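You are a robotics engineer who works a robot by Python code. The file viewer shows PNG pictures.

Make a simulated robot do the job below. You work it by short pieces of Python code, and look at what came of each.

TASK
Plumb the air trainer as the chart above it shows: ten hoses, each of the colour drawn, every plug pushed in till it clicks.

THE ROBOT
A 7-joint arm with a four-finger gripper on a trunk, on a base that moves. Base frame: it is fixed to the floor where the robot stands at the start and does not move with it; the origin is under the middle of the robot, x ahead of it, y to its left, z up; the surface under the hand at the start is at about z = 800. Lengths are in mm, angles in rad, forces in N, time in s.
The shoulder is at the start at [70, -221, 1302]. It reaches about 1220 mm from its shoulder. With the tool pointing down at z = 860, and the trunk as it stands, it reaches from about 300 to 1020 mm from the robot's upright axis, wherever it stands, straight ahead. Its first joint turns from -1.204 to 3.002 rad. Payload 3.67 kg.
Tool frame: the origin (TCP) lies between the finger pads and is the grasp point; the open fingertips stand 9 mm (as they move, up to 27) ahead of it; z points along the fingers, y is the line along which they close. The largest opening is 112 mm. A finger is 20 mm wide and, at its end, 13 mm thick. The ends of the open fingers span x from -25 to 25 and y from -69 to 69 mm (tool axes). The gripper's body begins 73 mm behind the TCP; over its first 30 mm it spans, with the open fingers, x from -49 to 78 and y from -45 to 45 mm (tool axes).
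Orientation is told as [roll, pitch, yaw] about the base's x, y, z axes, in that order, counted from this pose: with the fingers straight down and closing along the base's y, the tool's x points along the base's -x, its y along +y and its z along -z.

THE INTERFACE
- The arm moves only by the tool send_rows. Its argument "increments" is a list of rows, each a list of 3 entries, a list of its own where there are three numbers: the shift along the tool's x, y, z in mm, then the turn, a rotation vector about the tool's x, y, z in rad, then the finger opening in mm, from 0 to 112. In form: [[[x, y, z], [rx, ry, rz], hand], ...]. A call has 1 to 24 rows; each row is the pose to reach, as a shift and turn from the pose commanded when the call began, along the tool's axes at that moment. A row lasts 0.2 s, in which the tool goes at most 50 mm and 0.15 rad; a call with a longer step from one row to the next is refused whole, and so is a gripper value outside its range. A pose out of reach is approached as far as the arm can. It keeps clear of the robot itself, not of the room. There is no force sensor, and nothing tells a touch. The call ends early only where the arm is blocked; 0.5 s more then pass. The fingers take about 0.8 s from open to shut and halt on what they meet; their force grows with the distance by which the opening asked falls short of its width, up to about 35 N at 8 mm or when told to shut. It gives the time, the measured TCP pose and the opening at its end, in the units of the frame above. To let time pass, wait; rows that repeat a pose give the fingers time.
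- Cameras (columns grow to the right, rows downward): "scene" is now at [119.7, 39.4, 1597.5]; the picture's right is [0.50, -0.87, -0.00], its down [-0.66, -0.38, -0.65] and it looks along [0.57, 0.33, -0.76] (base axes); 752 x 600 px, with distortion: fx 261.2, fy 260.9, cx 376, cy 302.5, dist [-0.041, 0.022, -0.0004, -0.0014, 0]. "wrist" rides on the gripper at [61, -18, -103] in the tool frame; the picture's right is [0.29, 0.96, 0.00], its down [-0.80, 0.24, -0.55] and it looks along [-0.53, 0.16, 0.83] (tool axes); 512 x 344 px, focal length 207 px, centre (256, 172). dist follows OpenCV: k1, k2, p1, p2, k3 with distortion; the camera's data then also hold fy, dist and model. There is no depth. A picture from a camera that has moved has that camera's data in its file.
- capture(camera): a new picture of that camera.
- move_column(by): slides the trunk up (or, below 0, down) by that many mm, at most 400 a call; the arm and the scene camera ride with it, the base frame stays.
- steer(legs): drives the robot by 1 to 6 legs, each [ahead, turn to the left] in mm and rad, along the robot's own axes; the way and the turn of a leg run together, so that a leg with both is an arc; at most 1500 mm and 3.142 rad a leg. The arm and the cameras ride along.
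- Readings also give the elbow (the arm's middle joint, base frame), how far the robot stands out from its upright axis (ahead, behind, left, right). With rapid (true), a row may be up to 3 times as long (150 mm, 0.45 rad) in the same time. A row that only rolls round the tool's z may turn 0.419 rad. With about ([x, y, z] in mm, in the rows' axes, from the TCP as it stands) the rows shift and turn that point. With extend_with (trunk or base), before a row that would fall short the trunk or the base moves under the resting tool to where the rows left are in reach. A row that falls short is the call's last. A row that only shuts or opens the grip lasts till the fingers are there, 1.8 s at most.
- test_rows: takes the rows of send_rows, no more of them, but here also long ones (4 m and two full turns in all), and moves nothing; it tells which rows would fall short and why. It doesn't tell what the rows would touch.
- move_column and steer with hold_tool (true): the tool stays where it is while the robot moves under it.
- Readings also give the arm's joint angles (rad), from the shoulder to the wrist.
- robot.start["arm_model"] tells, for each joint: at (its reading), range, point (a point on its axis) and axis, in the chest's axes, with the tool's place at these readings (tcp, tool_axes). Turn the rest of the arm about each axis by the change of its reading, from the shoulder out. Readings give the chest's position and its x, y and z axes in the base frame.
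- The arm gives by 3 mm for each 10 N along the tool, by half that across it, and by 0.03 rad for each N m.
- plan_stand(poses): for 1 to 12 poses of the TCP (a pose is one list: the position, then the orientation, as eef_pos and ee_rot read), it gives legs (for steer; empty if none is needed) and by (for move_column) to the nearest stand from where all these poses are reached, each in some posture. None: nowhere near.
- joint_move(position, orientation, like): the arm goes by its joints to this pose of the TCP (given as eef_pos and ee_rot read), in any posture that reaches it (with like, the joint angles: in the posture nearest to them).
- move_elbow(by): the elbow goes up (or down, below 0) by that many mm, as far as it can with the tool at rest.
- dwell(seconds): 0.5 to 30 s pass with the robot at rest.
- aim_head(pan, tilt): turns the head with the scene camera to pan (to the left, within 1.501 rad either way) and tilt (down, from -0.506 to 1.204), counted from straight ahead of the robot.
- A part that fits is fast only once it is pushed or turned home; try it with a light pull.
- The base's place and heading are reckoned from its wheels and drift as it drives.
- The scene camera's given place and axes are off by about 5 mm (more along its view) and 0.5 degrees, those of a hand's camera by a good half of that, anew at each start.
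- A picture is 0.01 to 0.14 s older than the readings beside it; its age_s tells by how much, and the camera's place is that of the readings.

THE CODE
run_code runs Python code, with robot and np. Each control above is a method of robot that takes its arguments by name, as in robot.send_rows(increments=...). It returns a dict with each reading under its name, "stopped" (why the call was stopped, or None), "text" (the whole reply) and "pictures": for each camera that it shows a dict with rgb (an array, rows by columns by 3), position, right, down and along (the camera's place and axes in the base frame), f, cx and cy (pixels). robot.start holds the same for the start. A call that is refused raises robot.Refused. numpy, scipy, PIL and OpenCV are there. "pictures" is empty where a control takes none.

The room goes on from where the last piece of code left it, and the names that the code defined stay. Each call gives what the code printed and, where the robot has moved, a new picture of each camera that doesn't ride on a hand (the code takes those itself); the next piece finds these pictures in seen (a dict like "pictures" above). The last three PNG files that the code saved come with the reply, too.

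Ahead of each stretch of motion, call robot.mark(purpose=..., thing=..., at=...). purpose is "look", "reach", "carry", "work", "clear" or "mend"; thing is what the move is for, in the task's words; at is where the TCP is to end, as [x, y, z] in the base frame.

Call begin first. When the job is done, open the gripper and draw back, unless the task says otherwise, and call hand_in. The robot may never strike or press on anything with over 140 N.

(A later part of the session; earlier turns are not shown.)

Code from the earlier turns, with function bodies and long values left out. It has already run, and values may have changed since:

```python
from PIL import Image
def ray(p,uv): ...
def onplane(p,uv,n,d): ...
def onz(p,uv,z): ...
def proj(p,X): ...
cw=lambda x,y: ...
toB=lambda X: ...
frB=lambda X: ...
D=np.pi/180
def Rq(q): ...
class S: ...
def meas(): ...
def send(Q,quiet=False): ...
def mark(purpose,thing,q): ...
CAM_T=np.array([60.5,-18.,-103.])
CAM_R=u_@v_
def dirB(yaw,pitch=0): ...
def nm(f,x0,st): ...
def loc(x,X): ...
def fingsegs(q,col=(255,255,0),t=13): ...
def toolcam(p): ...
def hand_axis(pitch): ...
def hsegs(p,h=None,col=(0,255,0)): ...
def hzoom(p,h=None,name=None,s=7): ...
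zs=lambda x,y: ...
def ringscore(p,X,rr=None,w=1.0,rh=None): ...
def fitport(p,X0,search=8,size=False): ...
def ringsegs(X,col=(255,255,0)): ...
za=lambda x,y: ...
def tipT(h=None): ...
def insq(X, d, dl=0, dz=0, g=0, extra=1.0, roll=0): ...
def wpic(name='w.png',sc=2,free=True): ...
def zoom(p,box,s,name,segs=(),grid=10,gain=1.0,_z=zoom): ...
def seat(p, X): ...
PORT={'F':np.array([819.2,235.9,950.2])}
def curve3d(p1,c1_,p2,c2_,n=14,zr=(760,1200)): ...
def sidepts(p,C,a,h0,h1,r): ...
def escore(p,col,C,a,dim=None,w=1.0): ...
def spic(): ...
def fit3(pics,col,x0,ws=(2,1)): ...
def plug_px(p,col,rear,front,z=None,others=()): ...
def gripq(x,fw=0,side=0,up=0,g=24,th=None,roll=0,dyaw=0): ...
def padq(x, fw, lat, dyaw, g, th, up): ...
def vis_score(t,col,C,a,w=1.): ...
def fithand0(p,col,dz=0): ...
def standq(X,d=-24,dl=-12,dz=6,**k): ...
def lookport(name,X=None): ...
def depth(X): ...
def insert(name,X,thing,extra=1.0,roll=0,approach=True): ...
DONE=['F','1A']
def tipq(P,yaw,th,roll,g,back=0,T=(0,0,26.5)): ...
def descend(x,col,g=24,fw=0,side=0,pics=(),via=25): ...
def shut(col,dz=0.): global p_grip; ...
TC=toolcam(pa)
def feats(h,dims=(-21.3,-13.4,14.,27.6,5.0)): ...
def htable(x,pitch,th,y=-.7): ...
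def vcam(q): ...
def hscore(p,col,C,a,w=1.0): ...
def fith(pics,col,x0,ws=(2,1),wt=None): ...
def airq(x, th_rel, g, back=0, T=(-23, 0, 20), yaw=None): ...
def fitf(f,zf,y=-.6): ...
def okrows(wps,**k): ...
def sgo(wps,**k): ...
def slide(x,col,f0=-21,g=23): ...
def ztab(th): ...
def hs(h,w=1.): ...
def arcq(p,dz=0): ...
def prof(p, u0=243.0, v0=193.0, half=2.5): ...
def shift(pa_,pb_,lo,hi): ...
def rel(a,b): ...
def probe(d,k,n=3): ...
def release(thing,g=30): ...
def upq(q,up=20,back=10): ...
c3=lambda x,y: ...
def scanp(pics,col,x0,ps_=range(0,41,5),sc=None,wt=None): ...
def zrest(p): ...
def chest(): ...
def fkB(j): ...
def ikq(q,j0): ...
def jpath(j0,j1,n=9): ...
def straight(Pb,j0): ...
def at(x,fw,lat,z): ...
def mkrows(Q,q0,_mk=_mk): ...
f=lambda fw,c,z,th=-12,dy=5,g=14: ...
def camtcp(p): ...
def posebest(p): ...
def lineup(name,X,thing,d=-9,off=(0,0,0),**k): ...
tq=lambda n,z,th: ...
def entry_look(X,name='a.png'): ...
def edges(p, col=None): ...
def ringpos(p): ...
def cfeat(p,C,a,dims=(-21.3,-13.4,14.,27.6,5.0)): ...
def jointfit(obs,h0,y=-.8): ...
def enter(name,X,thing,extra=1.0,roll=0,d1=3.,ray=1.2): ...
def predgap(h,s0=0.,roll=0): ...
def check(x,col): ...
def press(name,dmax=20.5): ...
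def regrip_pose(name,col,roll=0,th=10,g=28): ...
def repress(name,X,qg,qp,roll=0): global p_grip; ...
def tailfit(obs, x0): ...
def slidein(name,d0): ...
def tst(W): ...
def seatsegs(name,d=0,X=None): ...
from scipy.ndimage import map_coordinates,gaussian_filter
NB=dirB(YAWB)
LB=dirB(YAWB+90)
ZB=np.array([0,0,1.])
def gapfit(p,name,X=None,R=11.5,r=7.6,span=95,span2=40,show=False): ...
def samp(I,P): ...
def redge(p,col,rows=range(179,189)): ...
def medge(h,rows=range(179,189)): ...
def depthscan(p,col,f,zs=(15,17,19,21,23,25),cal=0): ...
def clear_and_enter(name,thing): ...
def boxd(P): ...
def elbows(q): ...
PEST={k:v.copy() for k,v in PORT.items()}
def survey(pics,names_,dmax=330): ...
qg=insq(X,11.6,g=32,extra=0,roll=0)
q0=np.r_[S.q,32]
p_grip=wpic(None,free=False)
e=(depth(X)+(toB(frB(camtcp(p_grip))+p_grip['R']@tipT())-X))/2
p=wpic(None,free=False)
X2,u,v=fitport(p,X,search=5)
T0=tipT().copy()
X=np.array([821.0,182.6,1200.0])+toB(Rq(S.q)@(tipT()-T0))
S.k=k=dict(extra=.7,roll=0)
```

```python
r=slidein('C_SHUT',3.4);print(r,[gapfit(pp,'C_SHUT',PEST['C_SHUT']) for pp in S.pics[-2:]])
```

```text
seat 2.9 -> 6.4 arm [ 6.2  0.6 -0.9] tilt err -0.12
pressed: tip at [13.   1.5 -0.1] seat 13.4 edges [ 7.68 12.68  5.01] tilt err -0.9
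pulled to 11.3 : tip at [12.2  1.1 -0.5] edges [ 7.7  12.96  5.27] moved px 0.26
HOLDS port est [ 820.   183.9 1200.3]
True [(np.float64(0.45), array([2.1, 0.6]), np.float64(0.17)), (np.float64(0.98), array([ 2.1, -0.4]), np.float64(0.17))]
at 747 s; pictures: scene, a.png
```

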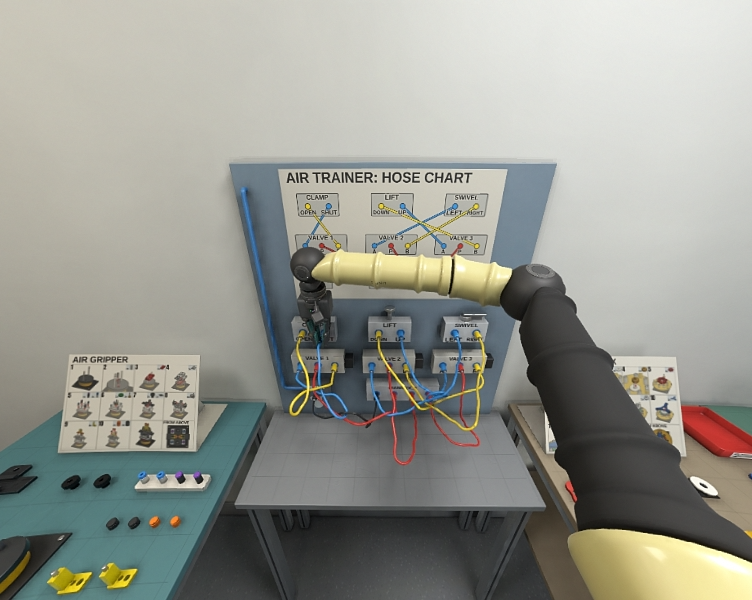

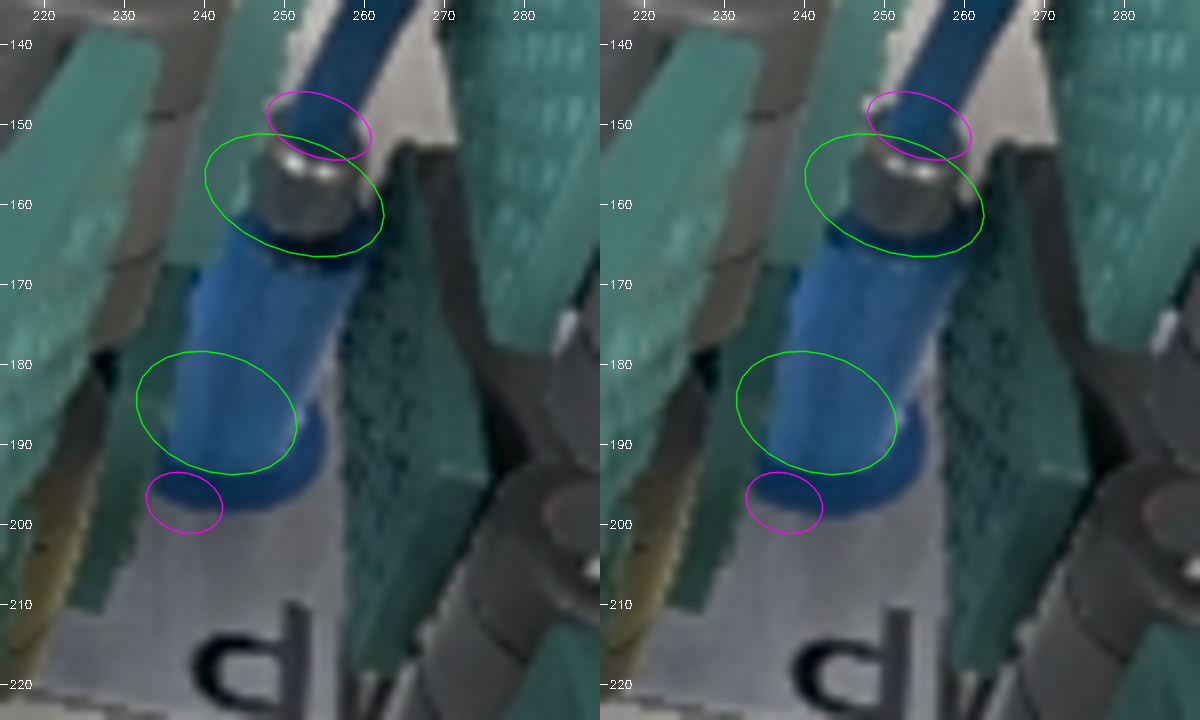

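```python
def cands(n_,imin,dmax=330):
    out=[]
    for pp in S.pics[imin:]:
        C=frB(PEST[n_]);v=pp['position']-C;d=np.linalg.norm(v)
        if d>dmax or -v@pp['along']<50: continue
        u=proj(pp,C)
        if not(10<u[0]<502 and 15<u[1]<290): continue
        g,y,sc=gapfit(pp,n_,PEST[n_])
        out.append((pp['id'],float(g),round(float(sc),2),int(d),u.round().astype(int).tolist(),y.tolist()))
    return out
cF=cands('F',16,345);cA=cands('1A',26,330)
for c in cF: 
    if c[2]>.05: print('F',c)
for c in cA:
    if c[2]>.08: print('1A',c)
```

```text
F (16, 1.36, 0.12, 163, [241, 188], [0.3, -0.1])
F (17, 1.41, 0.13, 163, [241, 188], [0.5, -0.0])
F (18, 1.64, 0.16, 163, [241, 188], [-0.7, 0.5])
F (27, 1.55, 0.09, 266, [224, 108], [-1.5, 0.9])
F (28, 1.18, 0.09, 266, [223, 107], [-1.1, 0.3])
F (37, 1.76, 0.12, 329, [404, 240], [-1.4, 0.8])
F (38, 1.21, 0.13, 280, [454, 239], [-0.6, -0.2])
F (39, 1.13, 0.13, 281, [455, 238], [-3.1, 1.0])
F (56, 1.2, 0.06, 339, [387, 153], [-0.6, 1.0])
F (57, 1.03, 0.06, 338, [389, 152], [-2.5, 1.0])
F (64, 1.25, 0.07, 336, [249, 74], [-0.4, 1.0])
F (65, 2.04, 0.06, 338, [250, 71], [-0.3, 1.6])
F (141, 1.23, 0.06, 340, [374, 149], [-1.4, 0.7])
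F (142, 1.11, 0.07, 316, [386, 162], [-0.9, -1.5])
F (143, 1.37, 0.07, 326, [376, 171], [-2.4, 0.1])
F (144, 1.22, 0.08, 320, [381, 167], [-1.0, -1.0])
F (145, 1.22, 0.06, 315, [386, 161], [-1.3, -0.5])
F (146, 1.11, 0.07, 315, [387, 160], [-3.1, 0.3])
F (152, 1.01, 0.11, 334, [494, 253], [-2.3, 1.0])
F (167, 1.37, 0.06, 337, [388, 155], [0.3, -0.6])
F (168, 1.33, 0.06, 338, [387, 155], [-1.8, 2.9])
F (169, 1.06, 0.06, 337, [387, 154], [-0.7, 1.1])
F (170, 1.19, 0.06, 342, [379, 164], [-2.4, 1.3])
F (171, 1.34, 0.06, 341, [383, 160], [-1.2, 0.8])
F (172, 1.26, 0.06, 338, [387, 155], [-1.6, 0.7])
F (173, 1.27, 0.06, 336, [388, 153], [-1.1, 1.6])
1A (26, 5.47, 0.24, 196, [245, 211], [0.8, -0.0])
1A (27, 0.91, 0.18, 163, [241, 186], [0.1, 0.2])
1A (28, 1.18, 0.18, 163, [240, 186], [0.8, -0.1])
1A (47, -0.67, 0.13, 278, [319, 128], [0.9, 0.1])
1A (48, -0.98, 0.13, 278, [320, 128], [1.2, -1.5])
1A (55, 0.66, 0.16, 323, [443, 254], [-1.3, 0.6])
1A (56, -1.11, 0.17, 295, [471, 240], [2.0, 0.5])
1A (57, -0.93, 0.17, 295, [474, 240], [-0.3, 0.2])
1A (63, -1.05, 0.11, 221, [260, 162], [5.3, -7.4])
1A (64, -0.07, 0.13, 230, [268, 133], [4.3, 1.4])
1A (65, 1.33, 0.13, 232, [269, 129], [5.4, 0.9])
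1A (111, -0.72, 0.09, 233, [332, 169], [2.1, 1.1])
1A (118, 0.17, 0.12, 292, [267, 146], [0.8, -2.0])
1A (166, -1.47, 0.16, 309, [450, 220], [-0.8, 0.9])
1A (167, -0.42, 0.18, 295, [472, 245], [3.2, -1.1])
1A (168, -1.03, 0.17, 294, [473, 243], [0.4, 1.2])
1A (169, -0.72, 0.18, 294, [471, 243], [1.4, 0.5])
1A (170, 0.43, 0.18, 301, [456, 253], [-0.5, 0.1])
1A (171, 0.22, 0.17, 298, [463, 248], [1.2, 0.0])
1A (172, -1.47, 0.17, 294, [473, 244], [0.7, 0.2])
1A (173, -0.51, 0.18, 294, [473, 243], [1.5, 0.4])
1A (295, 0.04, 0.09, 307, [313, 122], [0.8, 1.1])
1A (296, -1.22, 0.12, 281, [317, 130], [1.8, -0.6])
1A (297, -0.7, 0.09, 288, [310, 140], [3.7, -3.0])
1A (298, 0.0, 0.11, 287, [312, 139], [2.2, -1.4])
1A (299, -0.51, 0.12, 285, [314, 136], [0.7, -0.3])
1A (300, -1.22, 0.12, 283, [316, 132], [1.4, 0.7])
1A (301, -0.39, 0.12, 282, [316, 132], [1.8, -1.8])
at 747 s; pictures: none, as the robot has not moved
```

```python
COL={'F':'k','IN':'k','M1':'r','M2':'r','M3':'r','1P':'r','2P':'r','3P':'r','1A':'b','2A':'b','3A':'b','C_SHUT':'b','S_LEFT':'b','L_UP':'b','1B':'y','2B':'y','3B':'y','C_OPEN':'y','S_RIGHT':'y','L_DOWN':'y'}
CH={'r':[1,-.3,-.7],'y':[.5,.5,-1],'k':[0,0,-1],'b':[.2,.6,.2]}
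def gap2(p,name,show=False,R=11.5,r=7.6):
    X=PEST[name];C0=frB(X);img=p['rgb'].astype(float);v=p['position']-C0;ph=np.arctan2(v@ZB,v@LB);dist=np.linalg.norm(v)
    E=lambda a:np.cos(a)[:,None]*LB+np.sin(a)[:,None]*ZB
    e1=E(ph+np.linspace(-100,100,41)*D);e2=E(ph+np.linspace(-35,35,15)*D)
    blue=lambda c:(c[:,2]-c[:,0])/(c.sum(1)+30);w=max(.8,dist/250)
    def rs(y):
        C=C0+y[0]*LB+y[1]*ZB;return np.sqrt(np.clip(blue(samp(img,proj(p,C+(R-w)*e1)))-blue(samp(img,proj(p,C+(R+w)*e1))),0,None)).mean()**2
    best=max(((rs([a,b]),a,b) for a in np.arange(-4,4.1,1) for b in np.arange(-4,4.1,1)))
    y,sv=nm(lambda y:-rs(y),best[1:],[.5,.5]);C=C0+y[0]*LB+y[1]*ZB
    gs=np.arange(-.6,4.6,.05);prof=np.array([samp(img,proj(p,C-g*NB+r*e2)).mean(0) for g in gs])@np.array(CH[COL[name]])
    gr=np.gradient(gaussian_filter(prof,4,mode='nearest'));ww=np.clip(gr-gr.max()*.6,0,None);g=(gs*ww).sum()/max(ww.sum(),1e-9)
    if show:
        u=proj(p,C).round().astype(int);h=int(np.clip(4200/dist,12,28));s=max(240//(2*h),1)
        im=zoom(p,(u[0]-h,u[1]-h,u[0]+h,u[1]+h),s,None,gain=1.25,grid=1000);im=Image.fromarray(im).resize((240,240),Image.BICUBIC)
        from PIL import ImageDraw
        ImageDraw.Draw(im).text((4,226),f"{name} #{p['id']} g={g:.1f} d={dist:.0f}",fill=(255,255,255));return np.array(im)
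    return float(g),float(-sv),float(dist),float(np.ptp(prof))
def survey2(pics,names_,dmax=380):
    out={}
    for pp in pics:
        for n_ in names_:
            C=frB(PEST[n_]);v=pp['position']-C
            if np.linalg.norm(v)>dmax or -v@pp['along']<50: continue
            u=proj(pp,C)
            if not(14<u[0]<498 and 16<u[1]<285): continue
            g,sc,d,c=gap2(pp,n_)
            if sc>.07 and c>12: out.setdefault(n_,[]).append((pp['id'],round(g,1),round(sc,2),int(d)))
    return out
sv=survey2(S.pics[288:],DONE)
for k_ in DONE: print(k_,sv.get(k_))
```

```text
F None
1A [(291, 1.0, 0.19, 373), (292, 0.8, 0.2, 372), (293, 0.8, 0.19, 369), (294, 1.0, 0.19, 368), (295, 0.2, 0.14, 307), (296, 1.0, 0.16, 281), (297, -0.2, 0.12, 288), (298, 0.2, 0.15, 287), (299, 1.6, 0.16, 285), (300, 1.0, 0.16, 283), (301, 0.9, 0.16, 282)]
IN None
C_SHUT [(290, 2.4, 0.2, 268), (291, 2.7, 0.24, 245), (292, 2.6, 0.24, 244), (293, 2.9, 0.24, 239), (294, 2.8, 0.24, 238), (295, 2.8, 0.21, 185), (296, 2.9, 0.15, 162), (300, 0.4, 0.15, 161), (301, 1.0, 0.15, 161)]
2A [(295, 1.0, 0.17, 315), (296, 0.7, 0.18, 291), (297, 0.7, 0.19, 298), (298, 1.0, 0.18, 297), (299, 0.8, 0.18, 295), (300, 0.8, 0.16, 294), (301, 1.2, 0.17, 292)]
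1P [(290, 1.6, 0.1, 355), (291, 1.4, 0.1, 335), (292, 1.4, 0.11, 334), (293, 1.4, 0.1, 331), (294, 1.3, 0.1, 329)]
1B [(290, 1.8, 0.12, 323), (291, 1.5, 0.12, 304), (292, 1.4, 0.12, 302), (293, 1.4, 0.1, 299), (294, 1.4, 0.12, 297)]
C_OPEN [(290, 1.0, 0.19, 318), (291, 0.9, 0.18, 297), (292, 0.9, 0.19, 296), (293, 0.9, 0.18, 292), (294, 0.9, 0.18, 291)]
3B None
M1 None
2P [(291, 1.3, 0.13, 261), (292, 1.2, 0.13, 259), (293, 1.2, 0.13, 256), (294, 1.3, 0.14, 254), (295, 1.2, 0.12, 341), (296, 1.1, 0.14, 319), (297, 1.2, 0.15, 325), (298, 1.1, 0.13, 324), (299, 1.1, 0.13, 322), (300, 1.2, 0.12, 321), (301, 1.3, 0.12, 320)]
M2 [(294, 1.9, 0.09, 379)]
M3 None
2B [(290, 1.6, 0.15, 286), (291, 1.4, 0.14, 271), (292, 1.3, 0.15, 268), (293, 1.3, 0.15, 266), (294, 1.3, 0.15, 263), (295, 1.5, 0.11, 373), (296, 1.5, 0.11, 353), (297, 1.3, 0.12, 359), (298, 1.3, 0.09, 358), (299, 1.3, 0.11, 356), (300, 1.4, 0.09, 355), (301, 1.2, 0.1, 354)]
3A [(289, 0.1, 0.25, 371), (290, 0.6, 0.23, 334), (291, 1.0, 0.23, 324), (292, 1.1, 0.22, 322), (293, 1.1, 0.21, 320), (294, 1.0, 0.22, 318)]
L_UP [(289, 0.2, 0.09, 295), (291, 1.0, 0.27, 177), (292, 0.7, 0.27, 173), (293, 0.8, 0.26, 168), (294, 0.8, 0.27, 167)]
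3P [(290, 0.9, 0.17, 367)]
S_RIGHT [(289, 1.4, 0.23, 346)]
S_LEFT None
L_DOWN [(290, 3.7, 0.18, 194), (291, 3.4, 0.13, 170), (292, 3.2, 0.12, 167), (293, 0.5, 0.13, 161), (294, 0.7, 0.12, 159), (295, 1.0, 0.21, 237)]
at 747 s; pictures: none, as the robot has not moved
```

```python
def view(q,n_):
    R=Rq(q);P=frB(q[:3]);c=dict(TC);c['position']=P+R@CAM_T;c['right'],c['down'],c['along']=(R@CAM_R).T
    C=frB(PEST[n_]);v=c['position']-C;return proj(c,C).round(0).tolist(),int(np.linalg.norm(v)),int(np.degrees(np.arccos(-v@NB/np.linalg.norm(v))))
for q_ in([778,372,1030,0,12,0],[775,378,1060,0,14,0],[775,378,1060,-15,14,0],[770,385,1050,-20,18,0],[765,380,1040,0,25,0],[778,380,1085,0,10,0]):
    q_=np.array(q_,float);print(q_,[(n_,)+view(q_,n_) for n_ in('1A','1P','F')], toB(frB(q_[:3])+Rq(q_)@CAM_T).round(0))
ps=spic()
for uv in((246,190),(282,385),(231,164),(272,412),(266,402),(200,356),(198,450)): print(uv,toB(onplane(ps,uv,NB,860)).round(0),toB(onz(ps,uv,800)).round(0))
zoom(ps,(220,290,380,450),6,'s.png',gain=1.2);
```

```text
[ 778.  372. 1030.    0.   12.    0.] [('1A', [26.0, 233.0], 153, 38), ('1P', [-114.0, 211.0], 190, 50), ('F', [101.0, 98.0], 238, 59)] [ 697.  354. 1118.]
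[ 775.  378. 1060.    0.   14.    0.] [('1A', [62.0, 186.0], 171, 42), ('1P', [-47.0, 165.0], 206, 51), ('F', [113.0, 81.0], 264, 61)] [ 691.  360. 1145.]
[ 775.  378. 1060.  -15.   14.    0.] [('1A', [100.0, 213.0], 185, 46), ('1P', [25.0, 209.0], 223, 54), ('F', [136.0, 115.0], 276, 62)] [ 690.  382. 1145.]
[ 770.  385. 1050.  -20.   18.    0.] [('1A', [105.0, 229.0], 197, 45), ('1P', [41.0, 226.0], 237, 54), ('F', [138.0, 125.0], 279, 60)] [ 680.  399. 1129.]
[ 765.  380. 1040.    0.   25.    0.] [('1A', [58.0, 211.0], 180, 33), ('1P', [-47.0, 193.0], 214, 45), ('F', [102.0, 77.0], 252, 53)] [ 667.  362. 1108.]
[ 778.  380. 1085.    0.   10.    0.] [('1A', [81.0, 157.0], 180, 49), ('1P', [-17.0, 136.0], 214, 56), ('F', [123.0, 77.0], 284, 65)] [ 701.  362. 1176.]
(246, 190) [ 858.  351. 1605.] [21311.  9967.   800.]
(282, 385) [858. 362. 957.] [1023.  442.  800.]
(231, 164) [ 858.  376. 1664.] [-18965.  -9627.    800.]
(272, 412) [858. 423. 819.] [874. 433. 800.]
(266, 402) [858. 436. 872.] [924. 476. 800.]
(200, 356) [ 857.  624. 1085.] [1225.  938.  800.]
(198, 450) [856. 783. 586.] [711. 627. 800.]
at 747 s; pictures: s.png
```

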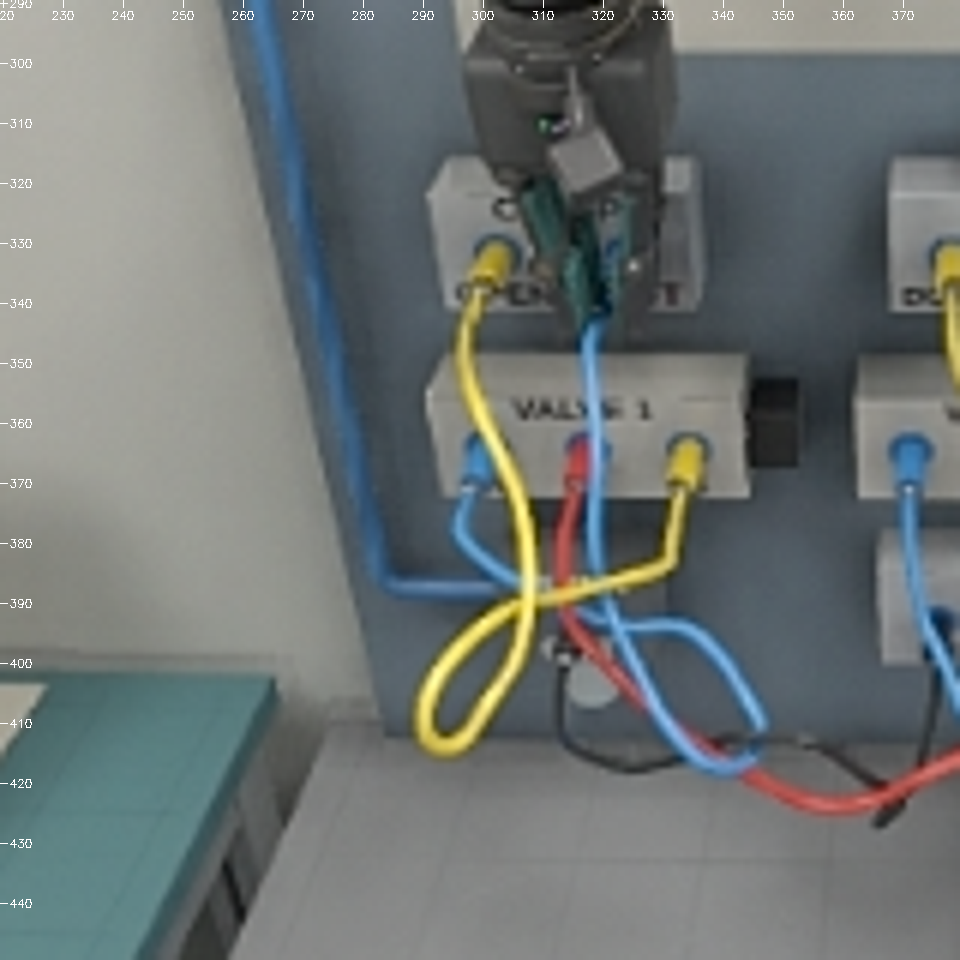

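```python
q=release('blue hose plug in clamp SHUT',g=30)
ql=np.array([776,376,1040,0,12,0,30.])
mark('look','plugs in valve 1 A and filter OUT',ql)
sgo([upq(q,up=32,back=6),(762,290,1258,0,11,0,30),(765,378,1190,0,12,0,30),ql],v=40)
pl=wpic('w.png')
for n_ in('1A','F'): print(n_,gap2(pl,n_),gapfit(pl,n_,PEST[n_]))
Image.fromarray(np.hstack([gap2(pl,n_,show=True) for n_ in('1A','F')]+[gap2(S.pics[192],'IN',show=True),gap2(S.pics[182],'IN',show=True)])).resize((1600,400),Image.BICUBIC).save('a.png')
print([gap2(S.pics[i],'IN') for i in(182,184,192,194)])
```

```text
t 750.4 meas [ 775.5  374.3 1039.1   -0.1   11.9   -0.3] err [-0.5 -1.7 -0.9 -0.1 -0.1 -0.3] gap 30.6 J [ 1.65  0.12  1.35  1.32  1.49  1.37 -1.66] elb [ 633.  -87. 1336.] 
1A (1.2870374982594455, 0.3130171827636132, 160.6567932776252, 15.605502845603102) (np.float64(1.26), array([1.9, 1.5]), np.float64(0.32))
F (1.0837834438997782, 0.16594573940225985, 248.5179704108142, 57.31306952782174) (np.float64(1.03), array([1.5, 2.1]), np.float64(0.14))
[(0.6603777978894666, 0.19436336985054528, 211.89862866423607, 49.16773272993147), (1.029787534679337, 0.20424244572007835, 207.68656338553532, 66.73870965064307), (0.8358478549432876, 0.19993960797157972, 259.9233193533076, 79.67597727737157), (0.6906428834072188, 0.19151829803956202, 254.65377796099617, 89.86674647567432)]
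at 750 s; pictures: scene, w.png, a.png
```

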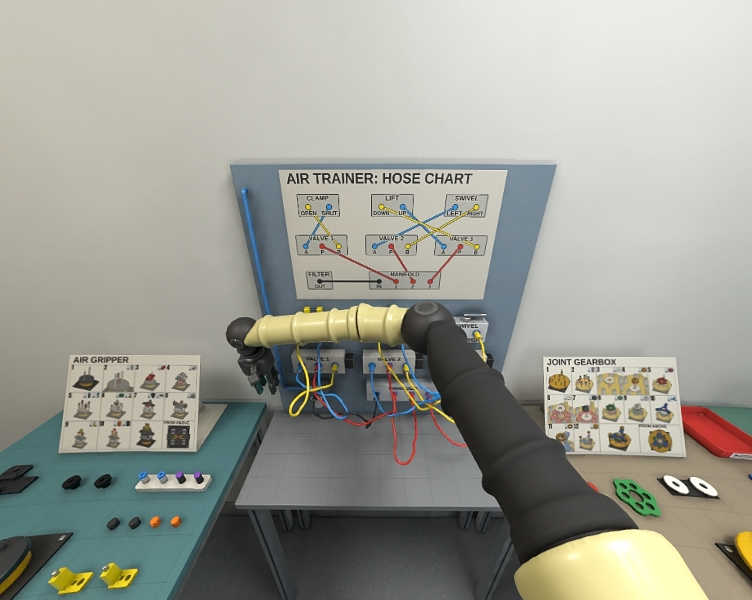

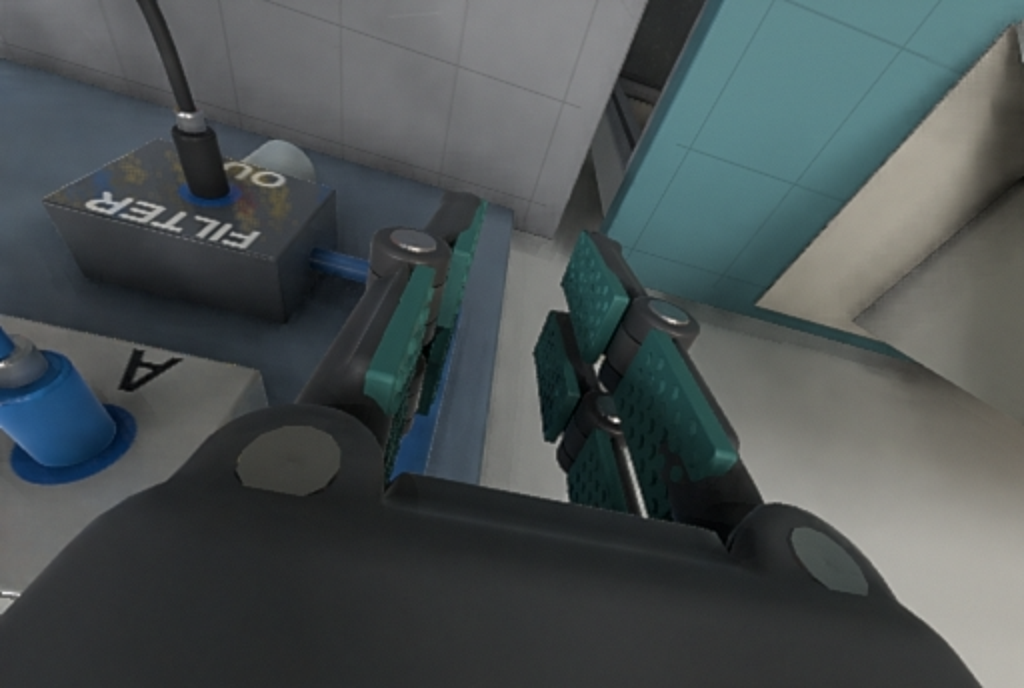

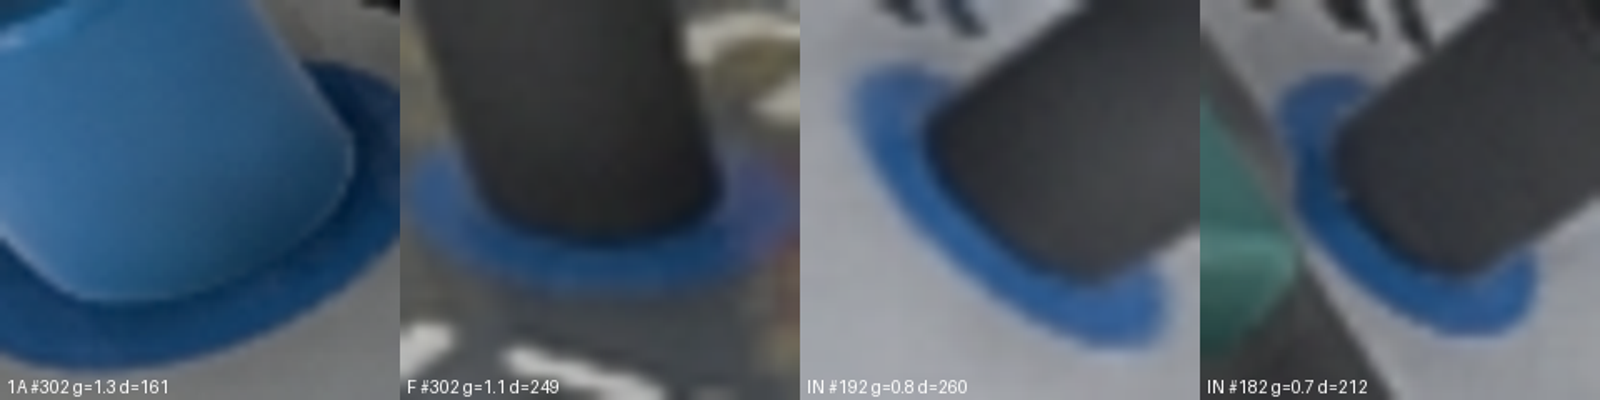

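```python
def tiltfit(p,name):
    g,y,sc=gapfit(p,name,PEST[name]);C=frB(PEST[name])+y[0]*LB+y[1]*ZB;img=p['rgb'].astype(float)
    v=p['position']-C;v/=np.linalg.norm(v);s=np.cross(NB,v);s/=np.linalg.norm(s)
    out=[]
    for sg in(-1,1):
        row=[]
        for h in np.arange(9,27,1.):
            t=np.arange(5,11,.05);U=proj(p,C-h*NB+sg*t[:,None]*s);pr_=gaussian_filter(samp(img,U),(5,0),mode='nearest');gr=np.linalg.norm(np.gradient(pr_,axis=0),axis=1)
            i=gr.argmax();w=np.clip(gr-.6*gr[i],0,None)*(abs(t-t[i])<1.2);row.append(sg*(t*w).sum()/w.sum())
        out.append(row)
    o=np.array(out);h=np.arange(9,27,1.);mid=o.mean(0);wd=o[1]-o[0];m=abs(wd-np.median(wd))<.5
    sb=toB(s);sgn=np.sign(sb[2]) if abs(sb[2])>.05 else 1
    off=np.median(mid[m]-0)*sgn;sl=np.polyfit(h[m],mid[m],1)[0]*sgn
    return f"{name}#{p['id']} g={g} slope {np.degrees(sl):.1f} off {off:.2f} w {np.median(wd):.1f} n={m.sum()} dir(l,z)=({sb[1]*sgn:.2f},{sb[2]*sgn:.2f})"
for n_,ids in(('3B',(226,229,231)),('C_SHUT',(291,293,294)),('L_UP',(266,277)),('C_OPEN',(291,294)),('L_DOWN',(295,)),('2B',(228,231)),('IN',(182,184,192)),('1B',(167,172)),('1A',(302,55,166,170)),('F',(302,37,38,39))):
    for i in ids:
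        try: print(tiltfit(S.pics[i],n_))
        except Exception as e: print(n_,i,e)
```

```text
3B#226 g=2.0 slope 2.6 off 0.06 w 16.0 n=8 dir(l,z)=(-0.77,0.63)
3B#229 g=2.22 slope 1.9 off 0.15 w 15.9 n=14 dir(l,z)=(-0.78,0.63)
3B#231 g=2.25 slope 1.6 off 0.17 w 15.7 n=14 dir(l,z)=(-0.77,0.64)
C_SHUT#291 g=2.73 slope -1.6 off -0.81 w 15.5 n=14 dir(l,z)=(0.47,0.88)
C_SHUT#293 g=2.81 slope -0.9 off -0.72 w 15.5 n=13 dir(l,z)=(0.47,0.88)
C_SHUT#294 g=2.84 slope -1.2 off -0.63 w 15.5 n=14 dir(l,z)=(0.46,0.89)
L_UP#266 g=0.82 slope -0.4 off 0.11 w 15.5 n=15 dir(l,z)=(0.38,0.93)
L_UP#277 g=0.78 slope -0.7 off -0.13 w 15.6 n=16 dir(l,z)=(0.49,0.87)
C_OPEN#291 g=0.56 slope -0.7 off 0.00 w 15.8 n=11 dir(l,z)=(0.36,0.93)
C_OPEN#294 g=0.78 slope 3.6 off -0.46 w 16.4 n=3 dir(l,z)=(0.35,0.93)
L_DOWN#295 g=0.78 slope 0.8 off -0.40 w 16.1 n=9 dir(l,z)=(-0.68,0.73)
2B#228 g=1.03 slope -1.6 off -0.65 w 15.7 n=14 dir(l,z)=(0.64,0.77)
2B#231 g=1.04 slope -1.7 off -0.61 w 15.8 n=13 dir(l,z)=(0.63,0.78)
IN#182 g=0.7 slope -0.6 off -0.30 w 15.4 n=16 dir(l,z)=(0.59,0.81)
IN#184 g=1.06 slope -0.4 off -0.04 w 15.5 n=17 dir(l,z)=(0.59,0.81)
IN#192 g=0.73 slope -0.7 off -0.17 w 15.3 n=17 dir(l,z)=(0.51,0.86)
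1B#167 g=0.78 slope -1.6 off -0.31 w 15.8 n=12 dir(l,z)=(0.62,0.79)
1B#172 g=0.67 slope -0.9 off -0.33 w 15.8 n=15 dir(l,z)=(0.63,0.78)
1A#302 g=1.26 slope -0.2 off -0.04 w 15.8 n=9 dir(l,z)=(-0.51,0.86)
1A#55 g=0.66 slope -0.9 off -0.48 w 15.7 n=11 dir(l,z)=(0.41,0.91)
1A#166 g=-1.47 slope -1.3 off -0.11 w 15.6 n=16 dir(l,z)=(0.48,0.88)
1A#170 g=0.43 slope -0.6 off -0.21 w 15.5 n=14 dir(l,z)=(0.40,0.92)
F#302 g=1.03 slope 1.3 off 0.52 w 15.1 n=16 dir(l,z)=(-0.82,0.57)
F#37 g=1.76 slope -0.5 off -0.67 w 14.8 n=13 dir(l,z)=(0.43,0.90)
F#38 g=1.21 slope 0.1 off -0.62 w 15.2 n=16 dir(l,z)=(0.41,0.91)
F#39 g=1.13 slope 0.1 off -0.38 w 15.1 n=16 dir(l,z)=(0.41,0.91)
at 750 s; pictures: none, as the robot has not moved
```

```python
PORT['1A']=np.array([820.3,270.4,1075.3])
X,qg,qp=regrip_pose('1A','b',roll=-35,th=12,g=38);print(qg.round(1),qp.round(1))
W=[(770,345,1100,0,12,-22,36),qp];tst(W+[qg])
mark('mend','blue hose plug in valve 1 A, press home',qg)
sgo(W,v=30)
pw=wpic('w.png');print(gapfit(pw,'1A',X),gap2(pw,'1A'))
print(survey2([pw],DONE))
zoom(pw,(185,60,325,200),6,'a.png',fingsegs(qg)+ringsegs(X),gain=1.3);
```

```text
[ 777.6  280.4 1089.     0.3   12.   -35.    38. ] [ 771.7  296.1 1111.4    0.3   12.   -35.    38. ]
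every row is in reach
t 752.4 meas [ 771.2  298.8 1109.7    0.4   11.9  -35.1] err [-0.5  2.7 -1.7  0.1 -0.1 -0.1] gap 37.4 J [ 1.86 -0.04  1.09  1.22  1.7   1.78 -1.83] elb [ 598.  -19. 1429.] 
(np.float64(1.01), array([-2.3, -0.9]), np.float64(0.22)) (0.9137086102480543, 0.21965424902153935, 185.37188043683977, 28.29732821059124)
{'F': [(303, 1.5, 0.1, 291)], '1A': [(303, 0.9, 0.22, 185)], '2A': [(303, 1.2, 0.17, 341)], '1B': [(303, 1.0, 0.16, 246)]}
at 752 s; pictures: scene, w.png, a.png
```

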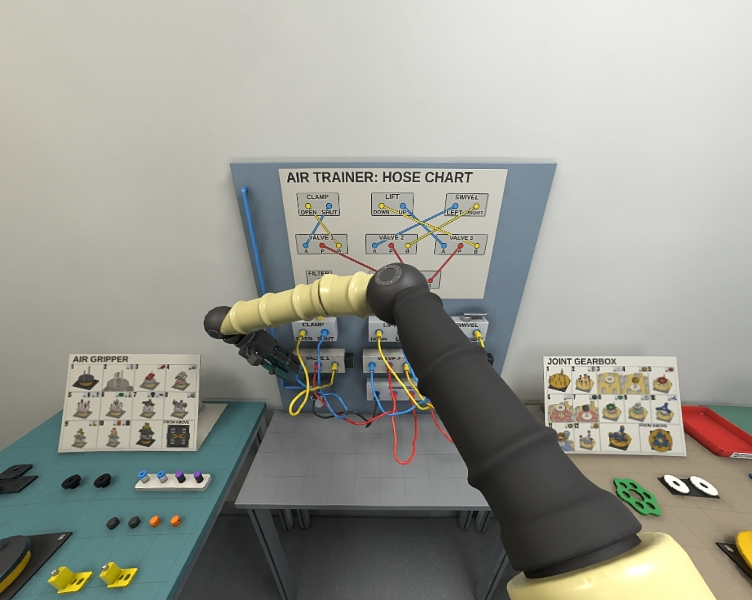

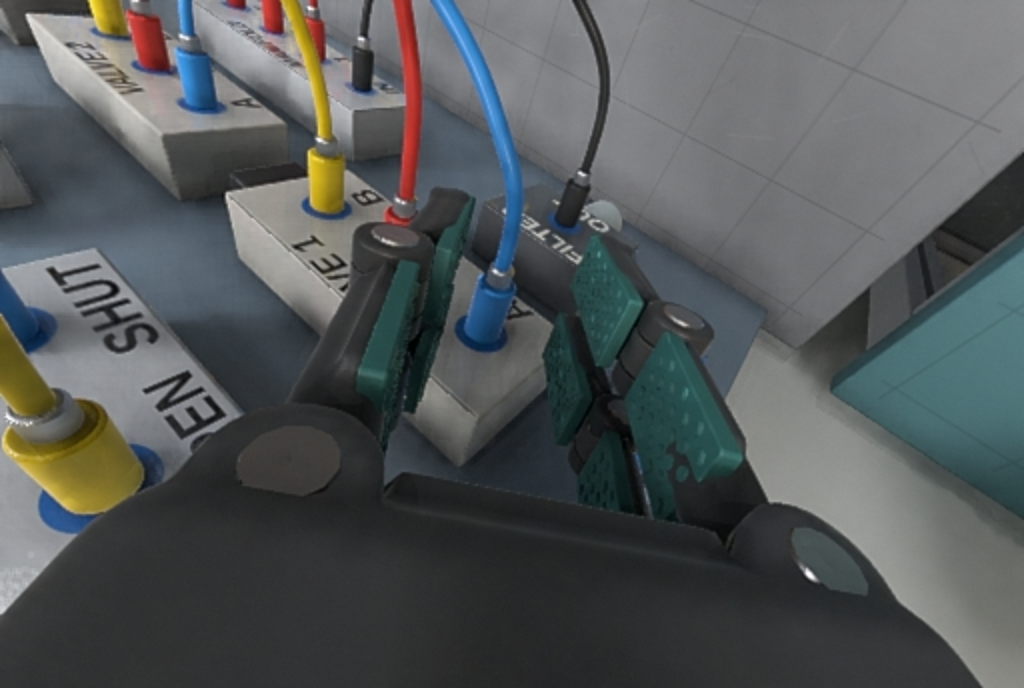

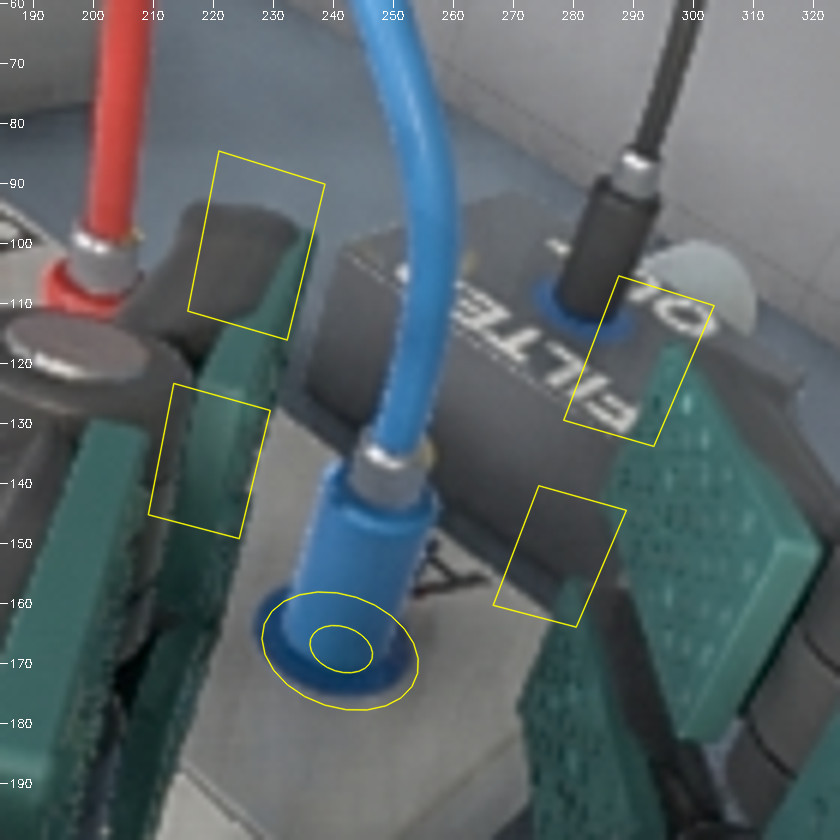

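```python
PORT['1A']=np.array([819.6,267.8,1075.5]);X,qg,_=regrip_pose('1A','b',roll=-35,th=12,g=32)
repress('1A',X,qg,np.r_[S.q,38],-35);print([gapfit(pp,'1A',X) for pp in S.pics[-3:]],S.r['finger_gap'])
```

```text
as found [ 9.63 15.13  5.5 ] (np.float64(10.7), np.float64(23.6)) [-0.   2.2 -2.4  0.1 -0.1 -0.1]
pressed [ 9.53 14.47  4.94] (np.float64(11.0), np.float64(21.5)) [12.9  2.8 -1.1] tilt err -1.0
pulled [ 9.5  14.85  5.36] (np.float64(10.8), np.float64(20.3)) [11.9  2.6 -1.2]
[(np.float64(0.82), array([ 3.2, -0.7]), np.float64(0.15)), (np.float64(0.51), array([ 3.7, -0. ]), np.float64(0.15)), (np.float64(0.75), array([ 3.2, -0.8]), np.float64(0.15))] 15.7
at 756 s; pictures: scene, a.png
```

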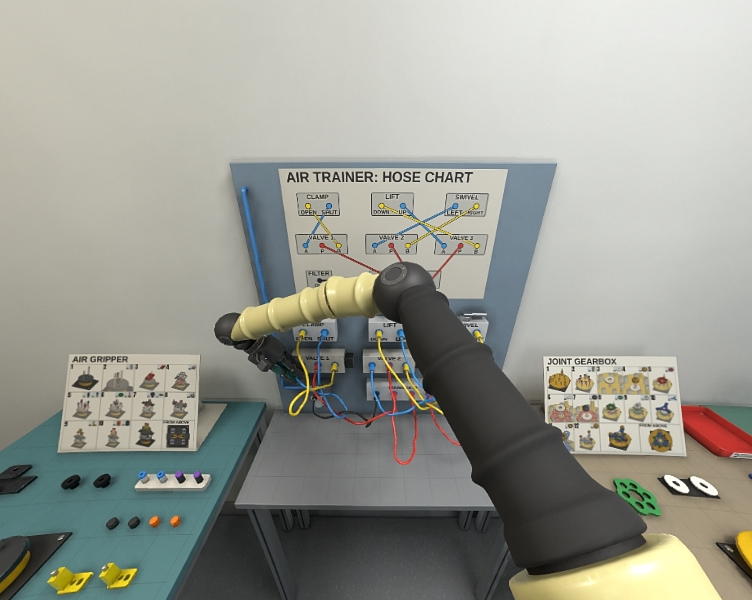

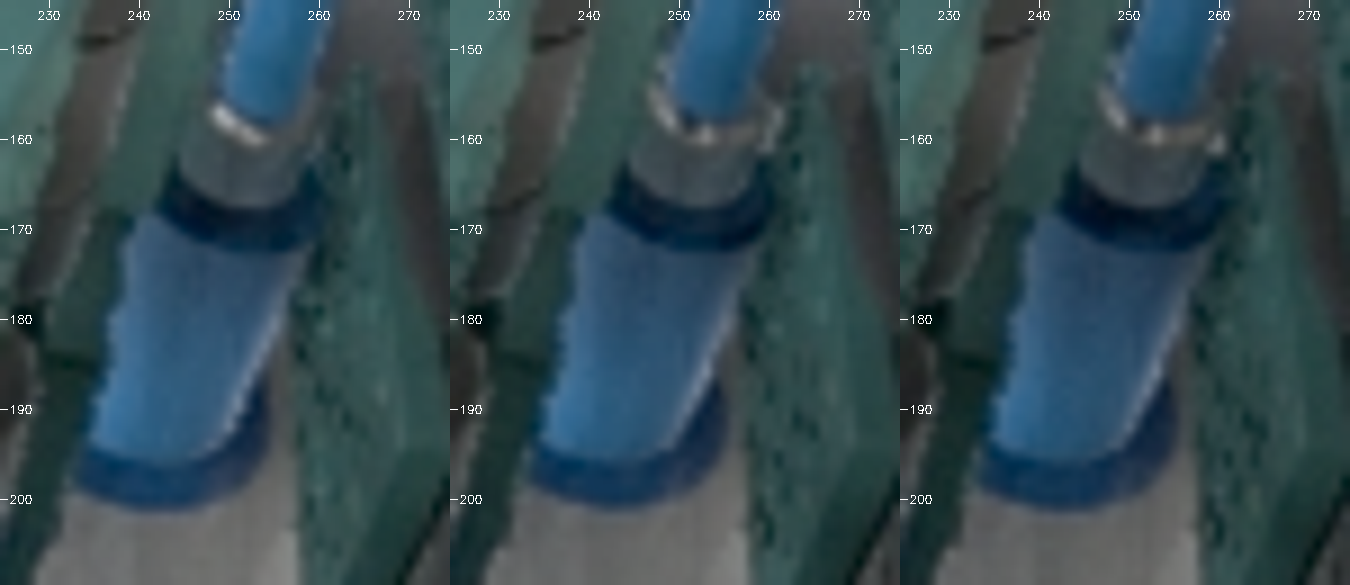

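```python
p303=pw
sc_=np.array([(299,371),(296.5,375),(296,379),(299,383),(305,387),(312,390),(320,392),(330,393),(337,395),(342,402)],float)
tt=np.linspace(0,len(sc_)-1,200);poly=np.c_[np.interp(tt,range(len(sc_)),sc_[:,0]),np.interp(tt,range(len(sc_)),sc_[:,1])]
H=[]
for uv in((503,265),(513,205),(508,150),(482,75),(440,0)):
    v=ray(p303,np.array(cw(*uv)));ds=np.arange(110,300,2.);P=p303['position']+ds[:,None]*v;U=proj(ps,P)
    dd=np.linalg.norm(U[:,None]-poly[None],axis=2).min(1);i=dd.argmin();H.append(toB(P[i]));print(uv,toB(P[i]).round(0),round(dd[i],1))
H=np.array(H);OB=np.vstack([[(819,270,1075),(800,270,1075),(783,270,1075)],H])
def handdist(q,Pts):
    T=(frB(Pts)-frB(q[:3]))@Rq(q);g=q[6]/2+20;out=[]
    for lo,hi in(((-25,-g,-40),(25,g,26)),((-28,-40,-73),(28,40,-40)),((-49,-45,-150),(55,45,-73)),((40,-45,-135),(92,10,-75))):
        out.append(np.linalg.norm(np.maximum(np.maximum(np.array(lo)-T,T-np.array(hi)),0),axis=1))
    return np.min(out,0).round(0)
PORT['F']=np.array([819.8,236.0,950.6])
for rl,th in((-55,14),(-62,14),(-70,14)):
    X,qg,qp=regrip_pose('F','k',roll=rl,th=th,g=30);Wr=qp[:3]-toB(Rq(qp)[:,2])*221
    print(rl,qg.round(0),handdist(qg,OB),handdist(qp,OB),'wrist',Wr.round(0))
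```

```text
(503, 265) [ 781.  269. 1077.] 0.1
(513, 205) [ 757.  265. 1077.] 0.1
(508, 150) [ 762.  228. 1031.] 0.0
(482, 75) [ 729.  234. 1068.] 1.3
(440, 0) [ 713.  228. 1085.] 1.0
-55 [776. 249. 959.   0.  14. -55.  30.] [40. 38. 38. 40. 42. 34. 54. 70.] [50. 45. 43. 45. 46. 36. 59. 77.] wrist [ 715.  447. 1098.]
-62 [776. 250. 958.   0.  14. -62.  30.] [52. 50. 50. 52. 53. 40. 65. 80.] [63. 56. 54. 56. 58. 40. 69. 88.] wrist [ 715.  463. 1071.]
-70 [776. 251. 956.   0.  14. -70.  30.] [67. 65. 63. 65. 66. 44. 73. 92.] [75. 69. 67. 69. 70. 44. 78. 99.] wrist [ 715.  478. 1038.]
at 756 s; pictures: none, as the robot has not moved
```

```python
q=release('blue hose plug in valve 1 A',g=32)
X,qg,qp=regrip_pose('F','k',roll=-55,th=14,g=32)
W=[upq(q,up=32,back=2),(766,345,1090,0,13,-44,32),(763,335,1015,0,14,-52,32),qp];tst(W+[qg])
mark('mend','black hose plug in filter OUT, press home',qg)
sgo(W,v=32)
pw=wpic('w.png');print(gapfit(pw,'F',X),gap2(pw,'F'))
print(survey2([pw],DONE))
zoom(pw,(185,60,325,200),6,'a.png',fingsegs(qg)+ringsegs(X),gain=1.5);
```

```text
every row is in reach
t 759.9 meas [768.3 272.9 974.5   0.2  14.  -54.9] err [-1.3  1.4 -0.5 -0.1 -0.   0.1] gap 32.1 J [ 1.69 -0.19  0.85  1.07  1.63  1.88 -1.89] elb [ 580.   55. 1337.] 
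(np.float64(1.9), array([-1.8,  0.2]), np.float64(0.15)) (1.868162115836731, 0.14899415254066734, 186.94292845826178, 55.13372951070294)
{'F': [(307, 1.9, 0.15, 186)], 'IN': [(307, 0.5, 0.14, 347)], '1P': [(307, 1.0, 0.25, 182)], '1B': [(307, 0.8, 0.23, 221)]}
at 760 s; pictures: scene, w.png, a.png
```

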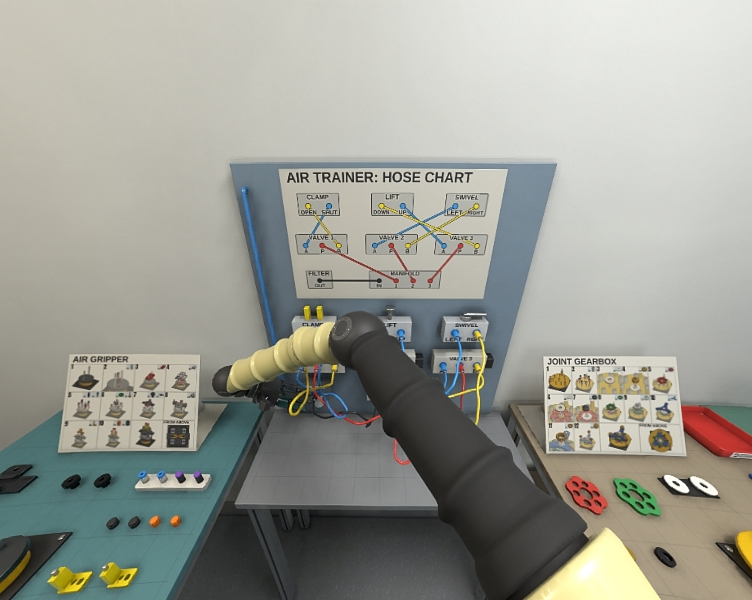

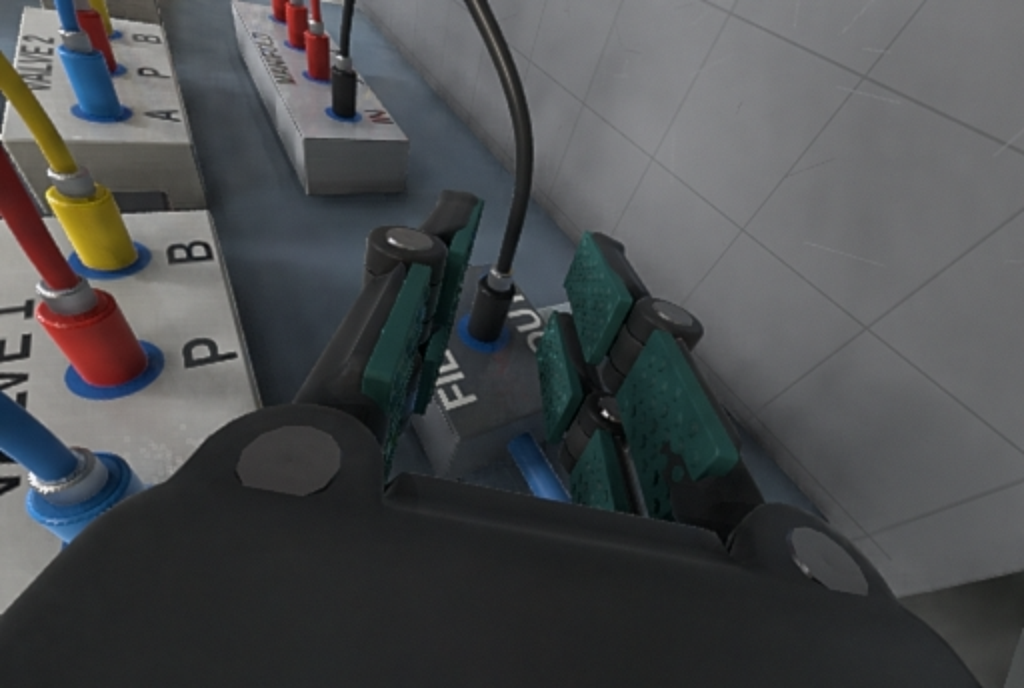

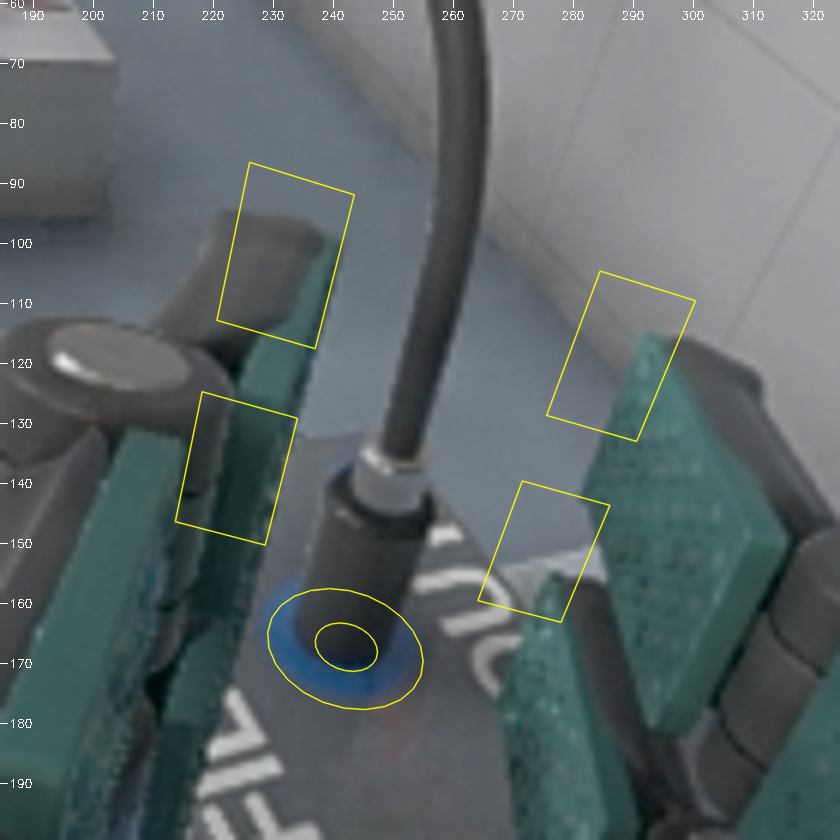

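```python
import inspect
PORT['F']=np.array([819.3,235.0,950.6]);X,qg,_=regrip_pose('F','k',roll=-55,th=14,g=32)
mark('work','black plug at the filter OUT',qg)
repress('F',X,qg,np.r_[S.q[:6],32],-55)
```

```text
as found [ 9.45 15.1   5.65] (np.float64(10.9), np.float64(21.8)) [-1.4  0.2 -1.  -0.1 -0.   0.1]
pressed [ 8.61 13.84  5.22] (np.float64(12.3), np.float64(19.9)) [11.5  1.5 -0.3] tilt err -0.7
pulled [ 8.54 14.32  5.78] (np.float64(12.0), np.float64(23.5)) [11.2  1.1  1. ]
at 764 s; pictures: scene, a.png
```

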